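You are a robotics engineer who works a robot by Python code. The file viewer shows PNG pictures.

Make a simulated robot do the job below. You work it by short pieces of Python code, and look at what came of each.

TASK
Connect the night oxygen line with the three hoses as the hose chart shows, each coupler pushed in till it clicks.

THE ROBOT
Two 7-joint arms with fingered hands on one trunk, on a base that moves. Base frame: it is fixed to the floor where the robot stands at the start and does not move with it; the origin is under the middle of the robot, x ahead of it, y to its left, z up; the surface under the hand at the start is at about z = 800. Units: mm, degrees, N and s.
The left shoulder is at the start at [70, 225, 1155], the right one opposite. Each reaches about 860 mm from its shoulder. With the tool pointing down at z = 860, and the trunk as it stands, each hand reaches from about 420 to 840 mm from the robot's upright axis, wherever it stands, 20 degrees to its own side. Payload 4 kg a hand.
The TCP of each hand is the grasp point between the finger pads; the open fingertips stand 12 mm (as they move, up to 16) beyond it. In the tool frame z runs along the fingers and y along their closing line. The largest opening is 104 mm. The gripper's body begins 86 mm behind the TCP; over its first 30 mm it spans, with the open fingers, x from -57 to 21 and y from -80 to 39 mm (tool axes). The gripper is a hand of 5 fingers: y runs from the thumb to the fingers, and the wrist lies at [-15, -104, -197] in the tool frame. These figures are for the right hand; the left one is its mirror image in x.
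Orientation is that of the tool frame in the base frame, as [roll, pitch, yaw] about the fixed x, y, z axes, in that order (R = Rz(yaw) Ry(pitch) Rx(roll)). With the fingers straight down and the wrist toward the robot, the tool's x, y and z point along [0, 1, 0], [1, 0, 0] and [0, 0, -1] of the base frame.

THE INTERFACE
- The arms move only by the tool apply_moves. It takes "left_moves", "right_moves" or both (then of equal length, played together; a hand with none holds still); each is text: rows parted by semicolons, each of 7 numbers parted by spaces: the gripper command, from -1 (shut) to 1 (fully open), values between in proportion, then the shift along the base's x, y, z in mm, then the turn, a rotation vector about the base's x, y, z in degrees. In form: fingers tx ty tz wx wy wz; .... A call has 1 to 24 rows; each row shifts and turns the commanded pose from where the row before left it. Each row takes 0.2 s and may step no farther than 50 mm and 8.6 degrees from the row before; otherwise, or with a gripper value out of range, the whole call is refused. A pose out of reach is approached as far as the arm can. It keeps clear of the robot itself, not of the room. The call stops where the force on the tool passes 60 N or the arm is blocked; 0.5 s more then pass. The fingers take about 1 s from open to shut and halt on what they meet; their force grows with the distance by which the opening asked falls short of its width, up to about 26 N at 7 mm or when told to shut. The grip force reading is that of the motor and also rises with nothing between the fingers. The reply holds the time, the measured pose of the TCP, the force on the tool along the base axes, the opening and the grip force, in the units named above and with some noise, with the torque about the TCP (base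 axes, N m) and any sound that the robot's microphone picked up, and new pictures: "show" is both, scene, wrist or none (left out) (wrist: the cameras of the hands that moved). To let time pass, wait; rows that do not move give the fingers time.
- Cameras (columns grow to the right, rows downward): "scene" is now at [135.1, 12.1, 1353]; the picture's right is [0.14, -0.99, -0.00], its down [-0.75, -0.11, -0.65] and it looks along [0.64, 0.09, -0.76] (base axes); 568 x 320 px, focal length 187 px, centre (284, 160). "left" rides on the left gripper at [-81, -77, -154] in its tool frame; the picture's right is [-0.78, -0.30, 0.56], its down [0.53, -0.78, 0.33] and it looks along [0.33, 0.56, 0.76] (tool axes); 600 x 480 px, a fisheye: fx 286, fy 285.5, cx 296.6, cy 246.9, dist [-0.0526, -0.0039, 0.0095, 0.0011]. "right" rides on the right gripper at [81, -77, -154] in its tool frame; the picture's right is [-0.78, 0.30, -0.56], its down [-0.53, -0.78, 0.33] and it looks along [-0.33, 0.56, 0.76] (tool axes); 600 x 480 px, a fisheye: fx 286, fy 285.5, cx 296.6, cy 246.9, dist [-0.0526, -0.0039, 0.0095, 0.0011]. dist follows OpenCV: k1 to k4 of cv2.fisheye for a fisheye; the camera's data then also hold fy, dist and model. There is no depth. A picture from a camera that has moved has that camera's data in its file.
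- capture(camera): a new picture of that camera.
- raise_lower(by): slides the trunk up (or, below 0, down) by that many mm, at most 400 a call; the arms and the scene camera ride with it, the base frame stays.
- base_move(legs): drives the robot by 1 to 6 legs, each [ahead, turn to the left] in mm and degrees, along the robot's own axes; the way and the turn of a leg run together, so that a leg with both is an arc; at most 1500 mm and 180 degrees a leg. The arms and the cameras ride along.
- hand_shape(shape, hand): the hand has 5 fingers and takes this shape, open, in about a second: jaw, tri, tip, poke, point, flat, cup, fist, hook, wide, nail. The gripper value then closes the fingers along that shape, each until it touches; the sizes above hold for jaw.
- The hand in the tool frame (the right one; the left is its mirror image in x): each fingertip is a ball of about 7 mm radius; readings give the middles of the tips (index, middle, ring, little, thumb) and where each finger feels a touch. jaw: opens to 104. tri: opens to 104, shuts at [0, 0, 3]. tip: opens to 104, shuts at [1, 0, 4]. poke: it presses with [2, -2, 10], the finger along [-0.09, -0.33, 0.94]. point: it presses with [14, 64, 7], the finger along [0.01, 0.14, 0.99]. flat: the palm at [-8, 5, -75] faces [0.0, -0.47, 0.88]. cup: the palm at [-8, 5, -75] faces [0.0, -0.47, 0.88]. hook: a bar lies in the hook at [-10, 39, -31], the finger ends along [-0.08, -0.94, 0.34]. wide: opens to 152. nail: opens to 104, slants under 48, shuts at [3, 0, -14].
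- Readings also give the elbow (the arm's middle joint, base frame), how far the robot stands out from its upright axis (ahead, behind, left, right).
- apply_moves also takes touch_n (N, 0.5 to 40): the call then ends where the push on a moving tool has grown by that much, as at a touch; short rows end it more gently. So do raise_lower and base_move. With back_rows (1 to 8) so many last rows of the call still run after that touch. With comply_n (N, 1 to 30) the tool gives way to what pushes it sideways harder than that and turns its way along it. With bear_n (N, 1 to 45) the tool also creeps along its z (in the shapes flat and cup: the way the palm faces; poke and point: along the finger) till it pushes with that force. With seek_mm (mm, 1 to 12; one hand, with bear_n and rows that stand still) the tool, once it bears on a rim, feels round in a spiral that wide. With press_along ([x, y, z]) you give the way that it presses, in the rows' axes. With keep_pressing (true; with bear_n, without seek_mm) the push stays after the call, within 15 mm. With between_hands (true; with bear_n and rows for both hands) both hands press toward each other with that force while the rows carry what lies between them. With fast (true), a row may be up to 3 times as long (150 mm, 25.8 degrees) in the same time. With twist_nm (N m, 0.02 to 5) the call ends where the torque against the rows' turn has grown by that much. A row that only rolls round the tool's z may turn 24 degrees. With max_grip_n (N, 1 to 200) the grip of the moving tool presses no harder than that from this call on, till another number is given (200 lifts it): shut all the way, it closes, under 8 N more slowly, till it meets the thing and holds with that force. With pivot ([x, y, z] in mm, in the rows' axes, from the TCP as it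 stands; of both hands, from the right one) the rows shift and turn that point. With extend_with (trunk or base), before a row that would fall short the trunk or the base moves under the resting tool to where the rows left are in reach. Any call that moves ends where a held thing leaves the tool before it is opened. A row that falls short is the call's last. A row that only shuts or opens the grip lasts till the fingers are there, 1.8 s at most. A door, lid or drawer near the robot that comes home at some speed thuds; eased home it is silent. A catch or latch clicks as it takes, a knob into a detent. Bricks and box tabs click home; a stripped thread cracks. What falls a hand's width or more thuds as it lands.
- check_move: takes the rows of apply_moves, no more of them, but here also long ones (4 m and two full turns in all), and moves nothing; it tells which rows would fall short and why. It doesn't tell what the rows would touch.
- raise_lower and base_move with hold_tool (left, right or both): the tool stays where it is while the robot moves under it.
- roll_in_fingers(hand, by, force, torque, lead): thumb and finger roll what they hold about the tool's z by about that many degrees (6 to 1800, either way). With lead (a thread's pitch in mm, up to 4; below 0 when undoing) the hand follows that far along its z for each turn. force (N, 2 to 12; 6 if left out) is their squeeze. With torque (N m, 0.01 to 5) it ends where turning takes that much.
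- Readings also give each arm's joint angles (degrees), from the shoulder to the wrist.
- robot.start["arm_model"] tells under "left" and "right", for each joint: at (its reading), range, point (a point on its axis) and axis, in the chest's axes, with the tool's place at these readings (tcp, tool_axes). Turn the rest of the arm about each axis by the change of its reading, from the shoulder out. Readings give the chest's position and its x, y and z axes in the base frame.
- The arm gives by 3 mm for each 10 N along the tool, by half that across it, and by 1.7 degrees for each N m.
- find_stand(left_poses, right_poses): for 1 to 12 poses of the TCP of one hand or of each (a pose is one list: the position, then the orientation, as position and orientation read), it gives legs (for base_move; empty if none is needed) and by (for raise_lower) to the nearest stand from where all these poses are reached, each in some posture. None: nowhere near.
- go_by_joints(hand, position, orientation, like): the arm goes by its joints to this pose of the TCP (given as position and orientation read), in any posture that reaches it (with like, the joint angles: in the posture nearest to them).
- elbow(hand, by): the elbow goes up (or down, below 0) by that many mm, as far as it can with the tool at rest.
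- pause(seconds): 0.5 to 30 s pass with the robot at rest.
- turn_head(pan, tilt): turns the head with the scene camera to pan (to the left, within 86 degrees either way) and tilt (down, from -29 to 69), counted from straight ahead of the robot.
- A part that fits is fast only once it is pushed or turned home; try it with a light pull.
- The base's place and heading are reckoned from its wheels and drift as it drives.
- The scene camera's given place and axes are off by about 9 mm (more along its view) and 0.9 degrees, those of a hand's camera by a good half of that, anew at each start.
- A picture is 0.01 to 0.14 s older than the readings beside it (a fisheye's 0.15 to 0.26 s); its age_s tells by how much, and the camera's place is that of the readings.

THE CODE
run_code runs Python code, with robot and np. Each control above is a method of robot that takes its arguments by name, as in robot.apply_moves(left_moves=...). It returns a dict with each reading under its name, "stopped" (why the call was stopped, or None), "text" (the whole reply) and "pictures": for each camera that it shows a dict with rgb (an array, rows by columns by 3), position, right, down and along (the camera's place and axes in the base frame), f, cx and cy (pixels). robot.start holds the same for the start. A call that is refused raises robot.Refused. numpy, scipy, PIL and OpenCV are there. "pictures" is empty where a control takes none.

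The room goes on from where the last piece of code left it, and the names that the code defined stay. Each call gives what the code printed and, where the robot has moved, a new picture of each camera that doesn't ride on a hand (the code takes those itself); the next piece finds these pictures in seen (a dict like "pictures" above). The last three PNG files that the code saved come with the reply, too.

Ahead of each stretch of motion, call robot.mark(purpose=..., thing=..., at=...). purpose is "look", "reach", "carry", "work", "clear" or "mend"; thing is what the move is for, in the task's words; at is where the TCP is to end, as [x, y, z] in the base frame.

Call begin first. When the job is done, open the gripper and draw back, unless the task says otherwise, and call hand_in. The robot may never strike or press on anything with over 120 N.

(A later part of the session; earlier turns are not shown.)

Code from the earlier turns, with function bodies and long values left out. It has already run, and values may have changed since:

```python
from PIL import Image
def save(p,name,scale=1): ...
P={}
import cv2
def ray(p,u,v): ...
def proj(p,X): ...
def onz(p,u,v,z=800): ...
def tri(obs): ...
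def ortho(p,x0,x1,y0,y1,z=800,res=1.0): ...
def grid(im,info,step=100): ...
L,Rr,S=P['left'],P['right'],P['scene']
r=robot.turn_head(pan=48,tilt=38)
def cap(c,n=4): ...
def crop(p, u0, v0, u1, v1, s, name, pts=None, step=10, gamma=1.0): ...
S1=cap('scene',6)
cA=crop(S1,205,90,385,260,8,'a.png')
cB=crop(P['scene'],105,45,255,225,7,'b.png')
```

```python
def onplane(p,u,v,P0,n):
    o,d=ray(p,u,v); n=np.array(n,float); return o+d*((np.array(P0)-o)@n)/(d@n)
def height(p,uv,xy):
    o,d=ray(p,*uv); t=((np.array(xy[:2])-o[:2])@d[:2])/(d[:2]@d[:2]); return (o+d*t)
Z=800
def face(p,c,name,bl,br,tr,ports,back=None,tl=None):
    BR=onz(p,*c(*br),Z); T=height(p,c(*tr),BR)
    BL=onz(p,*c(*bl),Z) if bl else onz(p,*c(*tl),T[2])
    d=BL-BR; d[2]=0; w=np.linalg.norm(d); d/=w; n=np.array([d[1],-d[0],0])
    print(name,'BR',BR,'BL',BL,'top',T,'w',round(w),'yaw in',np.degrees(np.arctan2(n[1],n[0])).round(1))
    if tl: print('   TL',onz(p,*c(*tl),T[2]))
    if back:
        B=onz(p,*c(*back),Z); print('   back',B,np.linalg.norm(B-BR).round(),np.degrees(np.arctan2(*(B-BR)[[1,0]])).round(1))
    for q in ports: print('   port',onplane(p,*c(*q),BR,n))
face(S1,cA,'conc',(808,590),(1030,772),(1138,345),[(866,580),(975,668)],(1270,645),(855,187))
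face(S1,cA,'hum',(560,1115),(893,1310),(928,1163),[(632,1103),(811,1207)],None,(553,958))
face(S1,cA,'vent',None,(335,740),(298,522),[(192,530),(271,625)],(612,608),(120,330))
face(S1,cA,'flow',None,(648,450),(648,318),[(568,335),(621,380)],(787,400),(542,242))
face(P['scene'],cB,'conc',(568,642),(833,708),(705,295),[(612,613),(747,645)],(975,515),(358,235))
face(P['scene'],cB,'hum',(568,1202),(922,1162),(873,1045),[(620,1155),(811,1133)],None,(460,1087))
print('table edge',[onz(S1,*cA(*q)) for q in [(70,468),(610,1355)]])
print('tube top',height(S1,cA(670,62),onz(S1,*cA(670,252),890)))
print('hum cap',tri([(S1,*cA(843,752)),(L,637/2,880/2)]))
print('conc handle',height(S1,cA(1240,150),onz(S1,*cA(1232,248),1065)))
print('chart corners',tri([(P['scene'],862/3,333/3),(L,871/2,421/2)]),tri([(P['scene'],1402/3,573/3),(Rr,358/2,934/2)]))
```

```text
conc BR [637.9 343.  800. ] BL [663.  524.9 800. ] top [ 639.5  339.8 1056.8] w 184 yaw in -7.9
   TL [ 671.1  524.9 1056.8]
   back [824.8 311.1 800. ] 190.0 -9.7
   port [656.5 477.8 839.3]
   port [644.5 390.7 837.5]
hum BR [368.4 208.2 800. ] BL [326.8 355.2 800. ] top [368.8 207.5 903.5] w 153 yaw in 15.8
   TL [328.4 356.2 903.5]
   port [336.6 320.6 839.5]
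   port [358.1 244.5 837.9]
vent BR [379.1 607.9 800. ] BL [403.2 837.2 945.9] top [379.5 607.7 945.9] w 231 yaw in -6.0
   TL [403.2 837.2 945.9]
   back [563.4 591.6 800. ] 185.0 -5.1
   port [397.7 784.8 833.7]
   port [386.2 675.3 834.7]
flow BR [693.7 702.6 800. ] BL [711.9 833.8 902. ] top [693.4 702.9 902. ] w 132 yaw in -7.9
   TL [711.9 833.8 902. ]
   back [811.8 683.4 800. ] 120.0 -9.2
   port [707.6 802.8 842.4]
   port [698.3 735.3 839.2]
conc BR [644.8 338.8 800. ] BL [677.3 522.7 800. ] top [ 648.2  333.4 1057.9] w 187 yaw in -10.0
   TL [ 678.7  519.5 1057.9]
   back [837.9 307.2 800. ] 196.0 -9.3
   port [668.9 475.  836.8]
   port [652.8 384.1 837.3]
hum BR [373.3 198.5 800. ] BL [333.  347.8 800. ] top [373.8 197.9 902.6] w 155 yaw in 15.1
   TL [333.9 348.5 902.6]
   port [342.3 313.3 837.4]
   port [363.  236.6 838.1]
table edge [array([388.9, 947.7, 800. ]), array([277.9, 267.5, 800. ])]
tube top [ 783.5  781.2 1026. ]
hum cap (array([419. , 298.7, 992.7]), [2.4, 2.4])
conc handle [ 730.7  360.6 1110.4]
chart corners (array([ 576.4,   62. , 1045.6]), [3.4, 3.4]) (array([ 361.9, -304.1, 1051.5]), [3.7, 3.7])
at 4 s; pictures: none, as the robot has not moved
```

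```python
lib=r'''
import numpy as np
from scipy.spatial.transform import Rotation as Rot
from scipy.optimize import least_squares
def rotm(a,t):
    x,y,z=a;c=np.cos(t);s=np.sin(t);C=1-c
    return np.array([[c+x*x*C,x*y*C-z*s,x*z*C+y*s],[y*x*C+z*s,c+y*y*C,y*z*C-x*s],[z*x*C-y*s,z*y*C+x*s,c+z*z*C]])
def Rz(d): return rotm((0,0,1),np.radians(d))
def Ry(d): return rotm((0,1,0),np.radians(d))
def Rx(d): return rotm((1,0,0),np.radians(d))
class Arm:
    def __init__(s,m,side):
        s.side=side;s.q0=np.array(m['at']);s.rng=np.array(m['range']);s.pt=np.array(m['point'])
        s.ax=np.array(m['axis']);s.ax/=np.linalg.norm(s.ax,axis=1)[:,None]
        s.tcp=np.array(m['tcp']);s.R0=Rot.from_matrix(np.array(m['tool_axes']).T).as_matrix()
    def fk(s,q):
        R=np.eye(3);t=np.zeros(3);pts=[];axs=[]
        for i in range(7):
            pts.append(R@s.pt[i]+t);axs.append(R@s.ax[i])
            Ri=rotm(s.ax[i],np.radians(q[i]-s.q0[i]));t=R@(s.pt[i]-Ri@s.pt[i])+t;R=R@Ri
        return R@s.tcp+t,R@s.R0,np.array(pts),np.array(axs)
    def ik(s,p,R,q,it=60,pref=None):
        q=np.array(q,float)
        lo=s.rng[:,0]+3;hi=s.rng[:,1]-3
        for k in range(it):
            P,Rc,pts,axs=s.fk(q)
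            e=np.r_[(p-P)/300,Rot.from_matrix(R@Rc.T).as_rotvec()]
            J=np.vstack([np.cross(axs,P-pts).T/300,axs.T])
            Ji=J.T@np.linalg.inv(J@J.T+1e-3*np.eye(6))
            dq=Ji@e
            if pref is not None and k<it-10:
                dq+=(np.eye(7)-Ji@J)@pref(s,q,pts,axs)
            m=np.abs(dq).max()
            if m>0.3:dq*=0.3/m
            q=np.clip(q+np.degrees(dq),lo,hi)
            if m<1e-4:break
        P,Rc,pts,axs=s.fk(q)
        return q,np.linalg.norm(p-P)+300*np.linalg.norm(Rot.from_matrix(R@Rc.T).as_rotvec())
'''
open('lib.py','w').write(lib); exec(lib)
AR={h:Arm(robot.start['arm_model'][h],h) for h in ['left','right']}
last=r
def pose(r,h): return np.array(r[h+'_position'],float),Rot.from_euler('xyz',r[h+'_orientation'],degrees=True).as_matrix()
p,R,pts,axs=AR['left'].fk(r['left_joint angles']);print(p+[0,0,1155],pts+[0,0,1155])
# hand spheres (right hand, tool frame)
def handsph(side):
    s=[((-15,-104,-197),36),((-15,-71,-153),38),((-15,-50,-125),38),((-17,-25,-100),40),((-5,5,-80),28),((-32,5,-80),26),
       ((5,30,-62),14),((-15,32,-62),14),((-42,30,-62),15),((5,35,-35),10),((-12,35,-35),10),((-30,35,-35),10),((-45,35,-38),10),
       ((3,-42,-75),21),((1,-40,-42),13),((0,-28,-20),10),
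       ((30,-80,-162),10),((55,-82,-163),10),((86,-86,-166),30)]
    c=np.array([a for a,b in s],float);rr=np.array([b for a,b in s],float)
    if side=='left':c[:,0]*=-1
    return c,rr
def armsph(pts):
    sh,el,wr=pts[1],pts[3],pts[5]
    c=[sh+(el-sh)*t for t in np.linspace(0,1,6)]+[el+(wr-el)*t for t in np.linspace(0.14,0.88,6)]
    return np.array(c),np.array([62,58,55,52,50,50,48,46,44,42,38,36.])
im=cv2.resize(S1['rgb'],None,fx=3,fy=3,interpolation=cv2.INTER_CUBIC)
c,rr=handsph('left');pl,Rl=pose(r,'left');c=c@Rl.T+pl
c2,r2=armsph(pts+[0,0,1155])
for cc,ra in zip(np.vstack([c,c2]),np.r_[rr,r2]):
    d=cc-S1['position'];dist=np.linalg.norm(d);d/=dist
    a=np.cross(d,[0,0,1]);a/=np.linalg.norm(a);b=np.cross(d,a)
    k=ra/dist;ring=[S1['position']+d*np.sqrt(1-k*k)*100+100*k*(a*np.cos(t)+b*np.sin(t)) for t in np.linspace(0,6.283,30)]
    if d@S1['along']>0.4: cv2.polylines(im,[((proj(S1,ring)+0.5)*3).astype(np.int32)],True,(255,0,0),1)
Image.fromarray(im).save('a.png')
print('legs',onz(S1,728/3,698/3,0),onz(S1,686/3,622/3,0),'far trestle',onz(S1,108/3,572/3,0),'wall',onz(S1,340/3,470/3,0),onz(S1,10/3,555/3,0))
print('green table',onz(S1,853/3,335/3,800),onz(S1,620/3,398/3,800))
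print('wall line',onz(L,1090/2,178/2),onz(L,640/2,418/2))
```

```text
[ 529.4  181.9 1142.6] [[  69.8  155.  1155.1]
 [  69.8  225.  1155.1]
 [ 106.2  284.9 1225. ]
 [ 207.8  413.5 1389.1]
 [ 285.9  349.5 1382.5]
 [ 425.2  197.1 1339.9]
 [ 458.2  197.  1296. ]]
legs [414.5 896.3   0. ] [ 454.2 1192.9    0. ] far trestle [-855.6 2642.9    0. ] wall [-215.1 2813.7    0. ] [-1110.9  2976.7     0. ]
green table [ 993.  1043.6  800. ] [ 433.  1130.3  800. ]
wall line [ 783.2 -448.3  800. ] [866.4 227.9 800. ]
at 4 s; pictures: a.png
```

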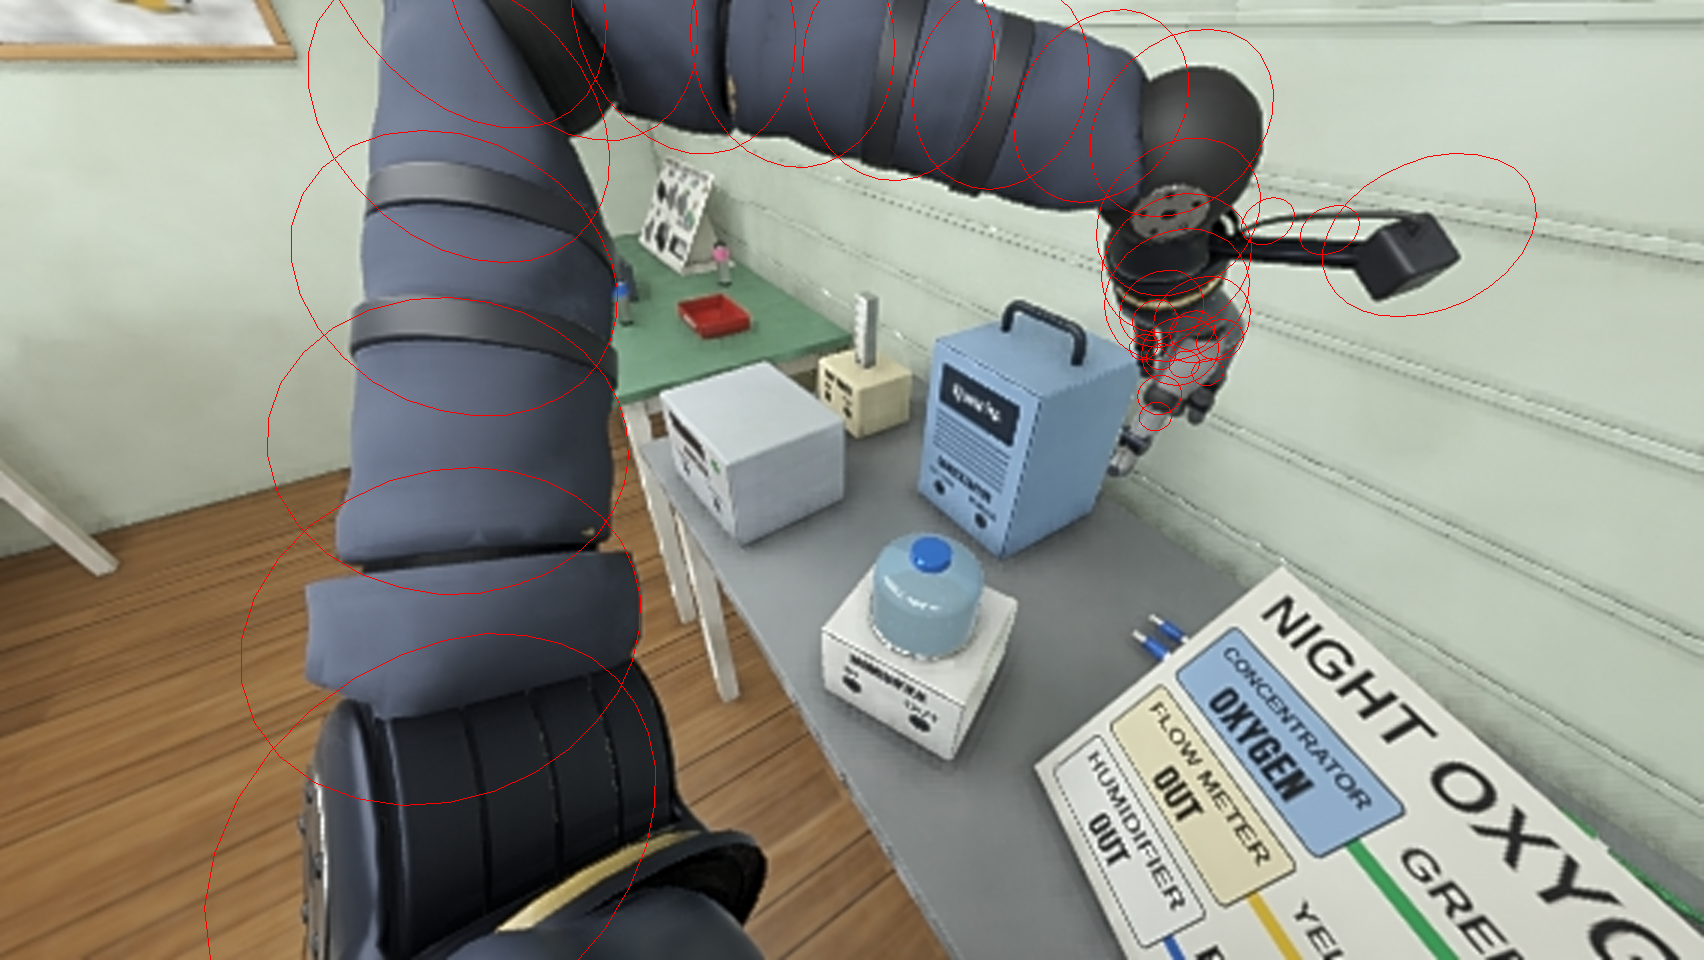

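```python
lib2=r'''
def handsph(side):
    s=[((-15,-104,-197),32),((-15,-71,-153),35),((-15,-50,-125),35),((-17,-25,-100),36),((-3,5,-80),25),((-33,5,-80),25),
       ((7,30,-62),13),((-15,32,-62),13),((-44,30,-62),14),((6,35,-35),10),((-12,35,-35),10),((-30,35,-35),10),((-46,35,-38),10),
       ((2,-42,-75),20),((1,-40,-42),13),((0,-28,-20),10),
       ((30,-78,-160),10),((55,-80,-161),10),((83,-82,-162),22)]
    c=np.array([a for a,b in s],float);rr=np.array([b for a,b in s],float)
    if side=='left':c[:,0]*=-1
    return c,rr
HS={h:handsph(h) for h in ['left','right']}
def armsph(pts):
    sh,el,wr=pts[1],pts[3],pts[5]
    c=[sh+(el-sh)*t for t in np.linspace(0,1,6)]+[el+(wr-el)*t for t in np.linspace(0.14,0.88,6)]
    return np.array(c),np.array([60,55,50,48,48,48,45,43,41,38,35,33.])
def boxface(BR,yaw,w,d,z0,z1):
    R=Rz(yaw);c=np.array([BR[0],BR[1],0])+R@np.array([d/2,w/2,0]);c[2]=(z0+z1)/2
    return c,R,np.array([d/2,w/2,(z1-z0)/2])
def boxc(c,yaw,h): return np.array(c,float),Rz(yaw),np.array(h,float)
def chartbox():
    a=np.array([430,135,800.]);b=np.array([232,-225,800.]);t=np.array([576,62,1048.]);u=np.array([364,-304,1050.])
    ey=(a+t-b-u)/2;w=np.linalg.norm(ey);ey/=w;ez=(t+u-a-b)/2;ez-=ey*(ez@ey);h=np.linalg.norm(ez);ez/=h
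    return (a+b+t+u)/4,np.array([np.cross(ey,ez),ey,ez]).T,np.array([5,w/2+3,h/2+3])
OB={'conc':boxface((641,341),-9.5,186,192,800,1058),'handle':boxc((750,417,1085),-9.5,(10,62,28)),
    'hum':boxface((371,203),15.5,154,150,800,903),'dome':boxc((421,298,945),15.5,(52,52,46)),
    'vent':boxface((379,608),-6,231,187,800,946),'flow':boxface((694,703),-8,132,120,800,902),'tube':boxc((762,760,960),-8,(14,14,62)),
    'chart':chartbox(),'foot':boxc((420,-90,830),-28.7,(90,210,30)),
    'wall':boxc((840/0.987+100,0,1200),-9.3,(100,3000,1200))}
def sdf(c,ob):
    d=np.abs((c-ob[0])@ob[1])-ob[2]
    return np.linalg.norm(np.maximum(d,0),axis=1)+np.minimum(d.max(1),0)
def clear(c,rr,skip=()):
    best=(1e9,None,None)
    for n,ob in OB.items():
        if n in skip:continue
        d=sdf(c,ob)-rr;i=int(d.argmin())
        if d[i]<best[0]:best=(round(float(d[i]),1),n,i)
    return best
def handclear(h,p,R,skip=()):
    c,rr=HS[h];return clear(c@R.T+p,rr,skip)
R0=np.array([[0,1,0],[1,0,0],[0,0,-1.]]).T
def orient(h,tipyaw,tilt,roll=0,pitch=0):
    # tool orientation for a coupler whose tip points along tipyaw; roll>0 takes the wrist over the TCP
    s=1 if h=='right' else -1
    B=np.array([[s,0,0],[0,-s,0],[0,0,-1.]]).T
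    return Rz(tipyaw)@Ry(-pitch)@Rx(s*roll)@Ry(-tilt)@B
TY=-9.3
def T2B(x,y): return (Rz(TY)@np.array([x,y,0.]))[:2]
def B2T(p): return (Rz(-TY)@np.array([p[0],p[1],0.]))[:2]
def tochest(st,p,R):
    Rb=Rz(st[2]);return Rb.T@(p-np.array([st[0],st[1],1155+st[3]])),Rb.T@R
def fromchest(st,c): return c@Rz(st[2]).T+np.array([st[0],st[1],1155+st[3]])
def prefmid(s,q,pts,axs):
    mid=s.rng.mean(1);half=(s.rng[:,1]-s.rng[:,0])/2
    x=(q-mid)/half
    g=-0.25*x**5
    Je=np.cross(axs[:3],pts[3]-pts[:3])[:,2]/330
    g[:3]+=0.03*Je
    return g
def margin(h,q): return float(np.min(np.minimum(q-AR[h].rng[:,0],AR[h].rng[:,1]-q)))
'''
open('lib2.py','w').write(lib2); exec(lib2)
def ins(h,port,yaw,tilt,roll,d):
    return np.array(port,float)-Rz(yaw)@np.array([d,0,0]),orient(h,yaw,tilt,roll)
K={'blue1':(np.array([700,112,815.]),orient('right',88,12,8)),'blue2':(np.array([663,116,815.]),orient('right',88,12,8)),
 'yel1':(np.array([770,-6,815.]),orient('right',62,12,0)),'grn1':(np.array([762,-227,815.]),orient('right',76,12,0)),
 'humO':ins('right',(360,240,842),15.5,20,0,22),'humI':ins('right',(339,317,842),15.5,20,0,22),
 'vent':ins('right',(392,730,842),-6,20,0,22),'conc':ins('right',(662,476,842),-9.5,15,10,22),
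 'flowR':ins('right',(698,735,842),-8,8,0,22),'flowL':ins('right',(708,803,842),-8,8,0,22),'flowRpre':ins('right',(698,735,842),-8,8,0,45)}
for n,(p,R) in K.items(): print(n,p,handclear('right',p,R))
import time
def best(h,st,p,R,seeds):
    pc,Rc=tochest(st,p,R);out=None
    w=pc+Rc@HS[h][0][0]
    dd=np.linalg.norm(w-AR[h].pt[1])
    if dd>632 or dd<215:return None
    for q0 in seeds:
        q,e=AR[h].ik(pc,Rc,q0,40,prefmid)
        if e<3:
            c,rr=armsph(AR[h].fk(q)[2]);cl=clear(fromchest(st,c),rr)[0]
            m=margin(h,q)
            if out is None or min(m,cl)>min(out[1],out[2]):out=(q,m,cl)
    return out
qR=np.array(r['right_joint angles'])
t=time.time()
for hd in [0,30,60,90]:
  for xx in [-100]:
    print('heading',hd,'x',xx)
    for n,(p,R) in K.items():
        if n=='flowRpre':continue
        row=''
        for yy in range(-200,1101,100):
            st=(*T2B(xx if hd>0 else -50,yy),hd+TY,100)
            o=best('right',st,p,R,[qR,[40,50,-20,80,60,-40,0]])
            row+='   .   ' if o is None else '%3d/%-3d'%(o[1],min(o[2],99))
        print('%6s'%n,row)
print(time.time()-t)
```

```text
blue1 [700. 112. 815.] (20.6, 'chart', 0)
blue2 [663. 116. 815.] (-11.6, 'chart', 0)
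yel1 [770.  -6. 815.] (35.0, 'wall', 9)
grn1 [ 762. -227.  815.] (5.1, 'wall', 9)
humO [338.8 234.1 842. ] (16.3, 'dome', 18)
humI [317.8 311.1 842. ] (18.7, 'hum', 9)
vent [370.1 732.3 842. ] (18.2, 'vent', 9)
conc [640.3 479.6 842. ] (-21.5, 'conc', 18)
flowR [676.2 738.1 842. ] (11.3, 'flow', 6)
flowL [686.2 806.1 842. ] (10.9, 'flow', 6)
flowRpre [653.4 741.3 842. ] (3.0, 'vent', 5)
heading 0 x -100
 blue1    .      .      .      .      .      .    26/-21   .      .      .      .      .      .      .   
 blue2    .      .      .      .    20/-37 33/-36 43/-33 42/-30   .      .      .      .      .      .   
  yel1    .      .      .      .      .      .      .      .      .      .      .      .      .      .   
  grn1    .      .      .      .      .      .      .      .      .      .      .      .      .      .   
  humO    .      .      .      .      .    10/99  18/99  10/99   9/99  14/99  25/99  34/99  37/99  46/99 
  humI    .      .      .      .      .     3/99  13/99  12/99   6/99   6/99  13/99  26/99  34/99  36/99 
  vent    .      .      .      .      .      .      .      .      .      .     3/99  10/99  10/99   6/99 
  conc    .      .      .      .      .      .      .      .     7/62  13/61  17/24  21/5   26/13  34/35 
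 flowR    .      .      .      .      .      .      .      .      .      .      .     6/40  11/10  16/4  
 flowL    .      .      .      .      .      .      .      .      .      .      .      .     8/26  13/26 
heading 30 x -100
 blue1    .      .      .    34/-37 49/-37 55/-36 52/-26 41/-17   .      .      .      .      .      .   
 blue2    .      .      .    46/-31 58/-32 63/-36 65/-34 56/-29 37/-26   .      .      .      .      .   
  yel1    .      .      .      .    29/-37 31/-40   .      .      .      .      .      .      .      .   
  grn1    .      .      .      .      .      .      .      .      .      .      .      .      .      .   
  humO    .      .      .      .     5/99  12/99   7/99   3/99   6/99  16/99  24/99  31/99  29/99    .   
  humI    .      .      .      .      .     6/99  13/99   3/99    .     6/99  14/99  23/99  29/99  26/99 
  vent    .      .      .      .      .      .      .      .      .      .     3/99   9/99   3/99   3/99 
  conc    .      .      .      .      .      .     8/56  10/69  13/42  17/2   20/-12 20/-8  31/85  45/87 
 flowR    .      .      .      .      .      .      .      .      .     9/66   9/26  12/3   17/14  21/35 
 flowL    .      .      .      .      .      .      .      .      .      .     8/57  10/20  13/47  19/87 
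heading 60 x -100
 blue1    .    38/-39 59/-39 66/-37 61/-12 45/-12 51/-10 35/-12   .      .      .      .      .      .   
 blue2    .    53/-39 56/-38 61/-32 35/-33 49/-33 48/-28 52/-18   .      .      .      .      .      .   
  yel1    .    31/-42 50/-36 58/-7  58/8   50/7   32/-8    .      .      .      .      .      .      .   
  grn1  39/-4  44/41  39/46    .      .      .      .      .      .      .      .      .      .      .   
  humO    .      .      .     3/99   7/99   4/99    .      .      .      .    10/99  15/99    .      .   
  humI    .      .      .      .     3/99   7/99    .      .      .      .      .     9/99    .      .   
  vent    .      .      .      .      .      .      .      .      .      .     3/99    .      .      .   
  conc    .      .      .      .      .    13/74  11/61  12/18   7/23  21/-20 18/-20 16/79  33/21  31/49 
 flowR    .      .      .      .      .      .      .      .    14/59  11/32  13/26  18/46  22/47  19/36 
 flowL    .      .      .      .      .      .      .      .      .    12/51  12/56  14/92  20/99  20/99 
heading 90 x -100
 blue1  42/-20 59/-5  50/-8  11/-10  3/-5  25/-22 16/-8    .      .      .      .      .      .      .   
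 blue2  56/-32 55/-33 36/-29 33/-35  4/-32 25/-31 18/-26   .      .      .      .      .      .      .   
  yel1  34/6   51/22  31/20  13/-20 29/-38   .      .      .      .      .      .      .      .      .   
  grn1  41/77  34/49    .      .      .      .      .      .      .      .      .      .      .      .   
  humO   4/99   3/99   3/99   3/99   3/99    .      .      .      .      .      .      .      .      .   
  humI   7/99    .     3/99    .     3/99    .      .      .      .      .      .      .      .      .   
  vent    .      .      .      .      .      .      .      .      .      .      .      .      .      .   
  conc    .      .      .      .      .      .     4/62    .      .      .      .      .      .      .   
 flowR    .      .      .      .      .      .      .      .      .      .      .      .     5/92    .   
 flowL    .      .      .      .      .      .      .      .      .      .      .      .     4/99   3/99 
14.940520524978638
at 4 s; pictures: none, as the robot has not moved
```

```python
lib3=r'''
def swivel(h,pts):
    sh,el,wr=pts[1],pts[3],pts[5];a=(wr-sh)/np.linalg.norm(wr-sh)
    up=np.array([0,0,1.])-a*a[2];up/=np.linalg.norm(up);out=np.cross(a,up)*(1 if h=='right' else -1)
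    e=el-sh;return np.degrees(np.arctan2(e@out,e@up))
def iksw(h,p,R,sw,q,it=25):
    s=AR[h];q=np.array(q,float);sg=1 if h=='right' else -1
    for k in range(it):
        P,Rc,pts,axs=s.fk(q)
        sh,el,wr=pts[1],pts[3],pts[5];a=(wr-sh)/np.linalg.norm(wr-sh);e=el-sh;e=e-a*(e@a);tdir=np.cross(a,e)*sg/(e@e+1)
        Js=np.zeros(7);Js[:3]=np.cross(axs[:3],el-pts[:3])@tdir
        err=np.r_[(p-P)/300,Rot.from_matrix(R@Rc.T).as_rotvec(),0.3*np.radians((sw-swivel(h,pts)+180)%360-180)]
        J=np.vstack([np.cross(axs,P-pts).T/300,axs.T,0.3*Js])
        dq=np.linalg.solve(J.T@J+3e-4*np.eye(7),J.T@err);m=np.abs(dq).max()
        if m>0.5:dq*=0.5/m
        q=q+np.degrees(dq);q[3]=max(q[3],8)
        if m<2e-3:break
    return q,np.linalg.norm(err[:6])*300
def sweep(h,st,p,R,q0,sws=(75,55,35,15,-5)):
    pc,Rc=tochest(st,p,R);w=pc+Rc@HS[h][0][0];dd=np.linalg.norm(w-AR[h].pt[1])
    out=[]
    if dd>630 or dd<215:return out
    q=q0
    for sw in sws:
        q1,e=iksw(h,pc,Rc,sw,q)
        if e<4:
            q=q1;c,rr=armsph(AR[h].fk(q)[2]);out.append((sw,margin(h,q),clear(fromchest(st,c),rr)[0],q))
    return out
def bestsw(h,st,p,R,q0):
    o=sweep(h,st,p,R,q0)
    return max(o,key=lambda a:min(a[1],a[2])) if o else None
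'''
open('lib3.py','w').write(lib3); exec(lib3)
print('swivel now',swivel('right',AR['right'].fk(qR)[2]))
K['blue1']=(np.array([700,112,815.]),orient('right',88,6,5));K['blue2']=(np.array([663,116,815.]),orient('right',80,0,0))
K['humO']=ins('right',(360,240,842),15.5,6,0,25);K['vent']=ins('right',(392,730,842),-6,6,0,25);K['conc']=ins('right',(662,476,842),-9.5,15,-15,22)
for n,(p,R) in K.items(): print(n,p,handclear('right',p,R))
t=time.time();q0=[40,80,-20,80,60,-40,0]
ys=list(range(200,1001,100));print('      ',''.join('%8d'%y for y in ys))
for hd,xx,tz in [(0,0,0),(0,0,150),(25,0,50),(50,0,100),(80,-30,150),(0,-250,0)]:
    print('heading',hd,'x',xx,'trunk',tz)
    for n,(p,R) in K.items():
        if n=='flowRpre':continue
        row=''
        for yy in ys:
            st=(*T2B(xx,yy),hd+TY,tz)
            o=bestsw('right',st,p,R,q0)
            row+='    .   ' if o is None else ' %3d/%-3d'%(o[1],min(o[2],99))
        print('%6s'%n,row)
print(time.time()-t)
L1=cap('left',6);R1=cap('right',6)
crop(L1,370,110,530,270,7,'a.png');crop(R1,35,135,235,255,7,'b.png')
```

```text
swivel now 59.49871450557689
blue1 [700. 112. 815.] (15.1, 'chart', 0)
blue2 [663. 116. 815.] (11.2, 'chart', 0)
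yel1 [770.  -6. 815.] (35.0, 'wall', 9)
grn1 [ 762. -227.  815.] (5.1, 'wall', 9)
humO [335.9 233.3 842. ] (-1.2, 'dome', 18)
humI [317.8 311.1 842. ] (18.7, 'hum', 9)
vent [367.1 732.6 842. ] (10.7, 'vent', 13)
conc [640.3 479.6 842. ] (7.2, 'vent', 1)
flowR [676.2 738.1 842. ] (11.3, 'flow', 6)
flowL [686.2 806.1 842. ] (10.9, 'flow', 6)
flowRpre [653.4 741.3 842. ] (3.0, 'vent', 5)
            200     300     400     500     600     700     800     900    1000
heading 0 x 0 trunk 0
 blue1  -14/-20 -16/-16  -3/-19  -5/-15  -6/-8   21/-2     .       .       .   
 blue2    3/1     0/4    14/2    11/8    40/11   44/20   43/29     .       .   
  yel1    0/-11   0/-10  -1/-17 -19/-22    .       .       .       .       .   
  grn1     .       .       .       .       .       .       .       .       .   
  humO  -55/65  -40/63  -27/62     .       .    -25/96  -27/99  -26/98  -24/94 
  humI  -70/89  -58/74  -51/64     .       .       .    -21/99  -23/99  -23/99 
  vent     .       .       .       .    -74/81  -59/79  -48/79  -50/88     .   
  conc     .       .       .       .      3/36    0/33    2/33    7/32   15/31 
 flowR     .       .       .       .       .       .      9/75    6/77    9/77 
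 flowL     .       .       .       .       .       .     -6/81    7/87    6/90 
heading 0 x 0 trunk 150
 blue1   -4/-21  -1/-18   0/-15   1/-11  21/-5     .       .       .       .   
 blue2   12/1    14/3    15/6    19/12   24/19   31/27     .       .       .   
  yel1     .       .       .       .       .       .       .       .       .   
  grn1     .       .       .       .       .       .       .       .       .   
  humO  -59/71  -45/68  -39/66  -32/68  -28/73  -18/80   13/99    9/98   15/94 
  humI  -74/99  -61/95  -49/85  -51/77  -47/83   12/99    6/99    1/99    3/99 
  vent     .       .       .       .    -79/89  -63/87  -50/86  -48/84  -42/84 
  conc     .       .       .       .      0/36    4/39    5/39   10/39   19/38 
 flowR     .       .       .       .       .       .      0/79    8/83    8/83 
 flowL     .       .       .       .       .       .       .      7/99    7/99 
heading 25 x 0 trunk 50
 blue1   13/-15 -12/-15 -19/-16   0/2     0/-12  22/-2     .       .       .   
 blue2   -6/0     7/-5    3/14   42/4    28/19   12/22   29/31     .       .   
  yel1   15/26   14/14   16/0    -9/1   -34/-18    .       .       .       .   
  grn1   25/45   16/13     .       .       .       .       .       .       .   
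  humO  -39/58  -48/54  -53/47     .       .    -17/99  -19/98  -19/95  -17/90 
  humI  -52/72  -64/61  -78/58     .       .       .    -17/99  -18/99  -17/99 
  vent     .       .       .    -22/92  -21/99  -53/88  -59/96  -75/75     .   
  conc     .       .       .     -8/45  -14/39  -13/39  -18/46  -14/45    3/43 
 flowR     .       .       .       .       .     -1/89   -8/94   -9/84   -3/82 
 flowL     .       .       .       .       .      4/96   -4/99  -10/99   -8/99 
heading 50 x 0 trunk 100
 blue1   -2/-3  -25/-17 -22/-19  -2/-17   0/-7    8/7      .       .       .   
 blue2   -4/11    4/11    0/1    -5/11   -6/21   -3/30     .       .       .   
  yel1   -3/46   24/34   -5/6     1/-8     .       .       .       .       .   
  grn1   22/27     .       .       .       .       .       .       .       .   
  humO  -57/68  -70/47  -81/38   -5/99  -10/98  -13/97  -14/93  -13/89  -10/81 
  humI  -64/99  -80/99  -105/99  -151/99  -21/99  -16/99  -11/99  -34/99  -11/99 
  vent     .       .    -20/94  -23/99  -20/99  -61/99  -80/99  -104/74     .   
  conc     .       .    -15/48  -21/55  -25/57  -31/40  -27/55    1/37   -4/36 
 flowR     .       .       .       .     -9/92  -18/90  -21/81  -22/85  -155/84 
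 flowL     .       .       .       .      0/99  -12/99  -21/99  -20/88  -20/99 
heading 80 x -30 trunk 150
 blue1  -11/-18 -13/-17 -12/-11   0/-1     .       .       .       .       .   
 blue2    0/-3   -3/5    -4/15   -4/25    0/34     .       .       .       .   
  yel1    4/-1   -4/4     4/-12    .       .       .       .       .       .   
  grn1     .       .       .       .       .       .       .       .       .   
  humO  -65/50  -221/63  -184/97  -13/99  -17/97  -10/93   -6/87   -3/76     .   
  humI  -77/99  -105/99  -168/99  -254/99  -23/99  -16/99  -16/99   -3/99     .   
  vent     .    -20/96  -24/99  -34/99  -47/99  -84/79  -96/76     .       .   
  conc     .    -13/42  -22/54  -25/57  -35/59    0/40   -1/39   -3/38   -3/38 
 flowR     .       .       .     -7/94  -16/84  -12/99  -10/88   -1/85   -6/83 
 flowL     .       .       .      3/99  -11/99  -13/99  -18/99   -7/99   -3/99 
heading 0 x -250 trunk 0
 blue1     .       .       .       .       .       .       .       .       .   
 blue2     .       .       .       .       .       .       .       .       .   
  yel1     .       .       .       .       .       .       .       .       .   
  grn1     .       .       .       .       .       .       .       .       .   
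  humO    7/87   18/89   18/87   21/91   28/94   34/98   36/99   42/98   49/94 
  humI   -1/99    2/99    2/99    6/99   16/99   24/99   30/99   42/99   21/99 
  vent     .       .       .       .       .      4/91    1/99    0/92    7/94 
  conc     .       .       .       .       .       .       .       .       .   
 flowR     .       .       .       .       .       .       .       .       .   
 flowL     .       .       .       .       .       .       .       .       .   
10.356303215026855
at 4 s; pictures: a.png, b.png
```

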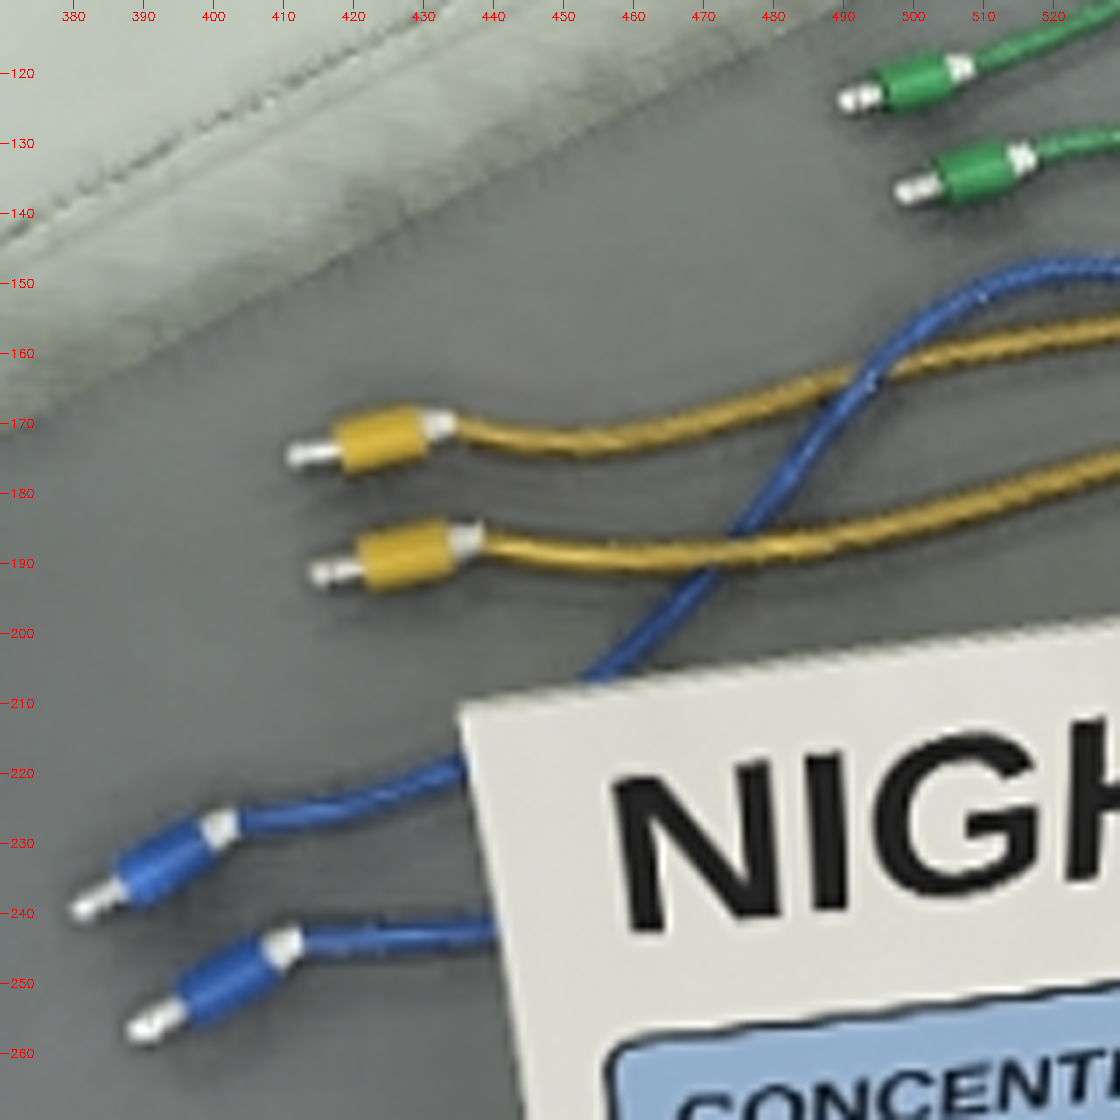

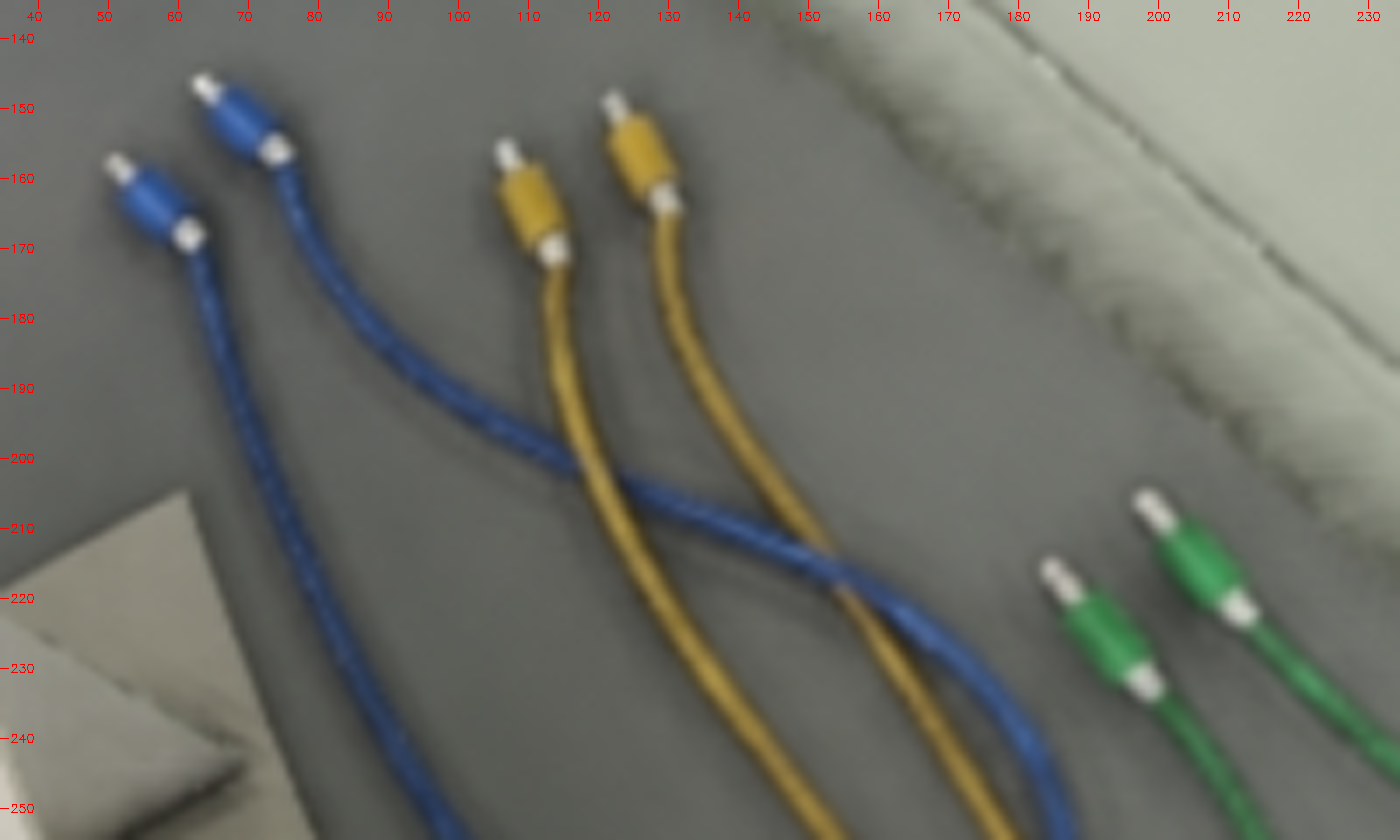

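```python
lib4=r'''
def cr(a,b): return np.array([a[1]*b[2]-a[2]*b[1],a[2]*b[0]-a[0]*b[2],a[0]*b[1]-a[1]*b[0]])
def sp1(a,u,v):
    u=u-a*(a@u);v=v-a*(a@v);return np.arctan2(a@cr(u,v),u@v)
def three(a1,a2,a3,R):
    v=R@a3;c=a1@a2;al=(c*(a2@a3)-a1@v)/(c*c-1);be=(c*(a1@v)-a2@a3)/(c*c-1);n=cr(a1,a2)
    g=np.sqrt(max(1-al*al-be*be-2*al*be*c,0)/(n@n));out=[]
    for s in (1,-1):
        z=al*a1+be*a2+s*g*n;t2=sp1(a2,a3,z);t1=sp1(a1,z,v)
        M=(rotm(a1,t1)@rotm(a2,t2)).T@R;out.append(np.array([t1,t2,sp1(a3,a2,M@a2)]))
    return out
def wrap(x): return (x+180)%360-180
def aik(h,p,R,sw):
    s=AR[h];sg=1 if h=='right' else -1;sh=s.pt[1];el=s.pt[3];w0=s.pt[5]
    w=p+R@(s.R0.T@(w0-s.tcp));d=np.linalg.norm(w-sh);a=s.ax[3]
    u=w0-el;v=sh-el;k=a@(u-v);up=u-a*(a@u);vp=v-a*(a@v);t0=sp1(a,u,v)
    c=(up@up+vp@vp-(d*d-k*k))/(2*np.linalg.norm(up)*np.linalg.norm(vp))
    if abs(c)>1:return []
    t4=None
    for t in (t0+np.arccos(c),t0-np.arccos(c)):
        q4=wrap(s.q0[3]+np.degrees(t))
        if t4 is None or abs(q4-80)<abs(wrap(s.q0[3]+np.degrees(t4))-80):t4=t
    R4=rotm(a,t4);w1=el+R4@u
    x0=(w1-sh)/d;y0=(el-sh)-x0*((el-sh)@x0);y0/=np.linalg.norm(y0)
    x1=(w-sh)/d;U=np.array([0,0,1.])-x1*x1[2];U/=np.linalg.norm(U);O=cr(x1,U)*sg
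    y1=U*np.cos(np.radians(sw))+O*np.sin(np.radians(sw))
    R3=np.array([x1,y1,cr(x1,y1)]).T@np.array([x0,y0,cr(x0,y0)])
    A=max((wrap(s.q0[:3]+np.degrees(t)) for t in three(*s.ax[:3],R3)),key=lambda q:np.min(np.minimum(q-s.rng[:3,0],s.rng[:3,1]-q)))
    Rw=(R3@R4).T@R@s.R0.T
    return [(np.r_[A,wrap(s.q0[3]+np.degrees(t4)),wrap(s.q0[4:]+np.degrees(t))],sh+R3@(el-sh),w) for t in three(*s.ax[4:],Rw)]
def sweep(h,st,p,R,sws=(100,80,60,45,30,15,0),branch=-1):
    pc,Rc=tochest(st,p,R);out=[]
    for sw in sws:
        for q,el,w in aik(h,pc,Rc,sw):
            if branch and q[5]*branch<0:continue
            c,rr=armsph([0,AR[h].pt[1],0,el,0,w]);out.append((sw,margin(h,q),clear(fromchest(st,c),rr)[0],q))
    return out
def bestsw(h,st,p,R,**k):
    o=sweep(h,st,p,R,**k)
    return max(o,key=lambda a:min(a[1],a[2])) if o else None
'''
open('lib4.py','w').write(lib4); exec(lib4)
p_,R_=AR['right'].fk(qR)[:2];print(qR,[x[0] for x in aik('right',p_,R_,59.5)])
def table(cfgs,names,ys,**k):
    print('      ',''.join('%11d'%y for y in ys))
    for hd,xx,tz in cfgs:
        print('heading',hd,'x',xx,'trunk',tz)
        for n in names:
            p,R=K[n];row=''
            for yy in ys:
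                o=bestsw('right',(*T2B(xx,yy),hd+TY,tz),p,R,**k)
                row+='      .    ' if o is None or o[1]<0 else ' %2d/%3d@%-3d'%(o[1],min(o[2],99),o[0])
            print('%6s'%n,row)
t=time.time()
table([(-25,0,0),(0,0,0),(0,0,150),(25,0,50),(50,0,100),(80,-30,150),(0,-250,0),(-30,-200,0)],[n for n in K if n!='flowRpre'],list(range(200,1101,100)))
print(time.time()-t)
```

```text
.          .          .          .    
  humO   1/ 64@80   9/ 67@60   6/ 65@60       .          .          .      9/ 96@100 25/ 98@80  34/ 95@60  42/ 89@60 
  humI       .          .      2/ 85@60       .          .          .          .     12/ 99@80  25/ 99@45  32/ 99@30 
  vent       .          .          .          .          .          .     10/ 76@80   7/ 75@80       .          .    
  conc       .          .          .          .      3/ 35@60       .      1/ 39@60   7/ 39@60  15/ 38@60  24/ 29@80 
 flowR       .          .          .          .          .          .      7/ 73@80   7/ 75@80   9/ 75@80  12/ 73@80 
 flowL       .          .          .          .          .          .          .      7/ 83@80   7/ 85@80  10/ 86@80 
heading 0 x 0 trunk 150
 blue1       .          .          .          .      7/ -4@45       .          .          .          .          .    
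 blue2   4/  3@45   5/  5@45   6/  8@45  24/ 11@60  30/ 18@60  37/ 26@60       .          .          .          .    
  yel1       .          .          .          .          .          .          .          .          .          .    
  grn1       .          .          .          .          .          .          .          .          .          .    
  humO       .      7/ 67@80   7/ 66@80   4/ 75@100 13/ 90@100 17/ 98@100 21/ 98@100 22/ 96@100 30/ 91@30  48/ 87@45 
  humI       .      1/ 85@100  6/ 82@80   0/ 76@80   4/ 99@80  12/ 99@100 12/ 99@100 13/ 99@100 17/ 99@100 42/ 99@15 
  vent       .          .          .          .          .      1/ 80@100  8/ 84@80  12/ 83@80  10/ 83@80   5/ 91@100
  conc       .          .          .          .      3/ 33@100  6/ 38@80   7/ 38@80  13/ 37@80  21/ 37@80  31/ 37@80 
 flowR       .          .          .          .          .          .      1/ 76@100 13/ 76@100 13/ 74@100 16/ 73@100
 flowL       .          .          .          .          .          .          .     10/ 92@100 13/ 89@100 14/ 89@100
heading 25 x 0 trunk 50
 blue1  19/-14@60       .          .      2/  0@0    1/  4@0    2/  0@45       .          .          .          .    
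 blue2   1/ -3@45       .      3/ 14@15  12/ 13@30  25/ 20@30  50/ 25@45  32/ 31@80       .          .          .    
  yel1  22/ 24@60  22/ 10@60       .      5/ -5@45       .          .          .          .          .          .    
  grn1  33/ 38@60  23/  8@60       .          .          .          .          .          .          .          .    
  humO  13/ 63@60  12/ 59@60       .          .          .      0/ 97@45  11/ 94@30  11/ 92@30  16/ 81@0   15/ 82@60 
  humI   5/ 65@80   8/ 53@80   5/ 48@80       .          .          .      1/ 99@0    7/ 99@0    6/ 99@15   7/ 99@30 
  vent       .          .          .          .      5/ 78@80  17/ 77@80  14/ 75@80       .          .          .    
  conc       .          .      1/ 32@60       .      1/ 48@45   1/ 50@45       .      4/ 33@80  15/ 32@80  25/ 23@100
 flowR       .          .          .          .          .          .          .          .          .     11/ 77@80 
 flowL       .          .          .          .          .      5/ 99@45       .          .          .      1/ 94@80 
heading 50 x 0 trunk 100
 blue1       .      1/  2@0   12/  2@0   33/  4@0   45/  8@0   19/  8@100      .          .          .          .    
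 blue2       .      9/  4@30  12/ 13@15  25/ 15@30  17/ 28@0   10/ 30@100 14/ 41@100      .          .          .    
  yel1  54/ 35@60  38/ 30@45  17/ 22@30       .          .          .          .          .          .          .    
  grn1  24/ 19@80  20/ 34@0        .          .          .          .          .          .          .          .    
  humO  19/ 50@80   6/ 44@80       .          .          .          .      3/ 89@100  1/ 84@100  0/ 78@100      .    
  humI  14/ 61@80  12/ 66@80   5/ 52@100      .          .          .          .      2/ 99@100  2/ 99@100  0/ 99@100
  vent       .          .      3/ 80@100 18/ 80@80  24/ 79@80  22/ 77@80   8/ 68@100      .          .          .    
  conc       .      6/ 34@45   2/ 44@60  10/ 38@60  13/ 33@60   9/ 39@60   0/ 37@80  12/ 58@15  12/ 58@0    9/ 27@100
 flowR       .          .          .          .          .      5/ 83@60   8/ 82@60   5/ 84@60   8/ 91@30  13/ 98@0  
 flowL       .          .          .          .      0/ 88@100  0/ 99@60   6/ 99@60   8/ 99@60   2/ 99@60  11/ 99@15 
heading 80 x -30 trunk 150
 blue1  10/  1@0        .          .      9/  0@100      .          .          .          .          .          .    
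 blue2  10/ 12@15  10/  7@100  9/ 16@100  8/ 25@100  8/ 34@100      .          .          .          .          .    
  yel1       .      1/  0@60   3/  0@0        .          .          .          .          .          .          .    
  grn1       .          .          .          .          .          .          .          .          .          .    
  humO  12/ 50@80   6/ 45@80       .          .          .          .          .      3/ 75@100      .          .    
  humI  18/ 74@80  12/ 65@100      .          .          .          .          .          .          .          .    
  vent       .     12/ 86@80  22/ 83@80  27/ 81@80  27/ 80@80  14/ 72@100  7/ 73@100      .          .          .    
  conc       .          .      8/ 52@45  13/ 53@45  11/ 54@45  17/ 59@15  11/ 30@100 10/ 30@100  9/ 30@100  9/ 31@100
 flowR       .          .          .          .      2/ 86@60   5/ 85@60  10/ 91@30  16/ 98@0   13/ 99@0    7/ 73@100
 flowL       .          .          .      3/ 94@100      .      4/ 99@45   4/ 99@60  11/ 99@15  18/ 99@0    8/ 99@0  
heading 0 x -250 trunk 0
 blue1       .          .          .          .          .          .          .          .          .          .    
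 blue2       .          .          .          .          .          .          .          .          .          .    
  yel1       .          .          .          .          .          .          .          .          .          .    
  grn1       .          .          .          .          .          .          .          .          .          .    
  humO   8/ 87@80  18/ 88@60  19/ 89@60  18/ 92@60  25/ 94@80  34/ 97@80  44/ 99@80  55/ 98@80  53/ 92@100      .    
  humI   1/ 99@100  4/ 99@80   4/ 99@80   9/ 99@80  19/ 99@80  24/ 99@100 30/ 99@100 42/ 99@100 59/ 99@100 57/ 99@100
  vent       .          .          .          .          .      4/ 90@80   3/ 99@30   1/ 90@80   8/ 93@80  12/ 97@80 
  conc       .          .          .          .          .          .          .          .          .          .    
 flowR       .          .          .          .          .          .          .          .          .          .    
 flowL       .          .          .          .          .          .          .          .          .          .    
heading -30 x -200 trunk 0
 blue1       .          .          .          .          .          .          .          .          .          .    
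 blue2       .          .          .          .          .          .          .          .          .          .    
  yel1       .          .          .          .          .          .          .          .          .          .    
  grn1       .          .          .          .          .          .          .          .          .          .    
  humO       .          .     10/ 90@100 22/ 94@80  29/ 96@80  37/ 98@80  43/ 99@80  49/ 95@100 24/ 90@100      .    
  humI       .          .      6/ 99@100 19/ 99@80  27/ 99@80  37/ 99@80  41/ 99@80  51/ 99@100 62/ 99@100 37/ 99@100
  vent       .          .          .          .          .          .          .      5/ 94@80  15/ 99@60  22/ 99@60 
  conc       .          .          .          .          .          .          .          .          .          .    
 flowR       .          .          .          .          .          .          .          .          .          .    
 flowL       .          .          .          .          .          .          .          .          .          .    
4.15906023979187
at 4 s; pictures: none, as the robot has not moved
```

```python
crop(R1,135,200,315,420,6,'a.png',gamma=0.8)
crop(L1,455,125,600,215,9,'b.png',gamma=0.8)
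im,info=ortho(R1,420,860,-600,200,806,0.55);Image.fromarray(grid(im,info)).save('c.png')
```

```text
at 4 s; pictures: a.png, b.png, c.png
```

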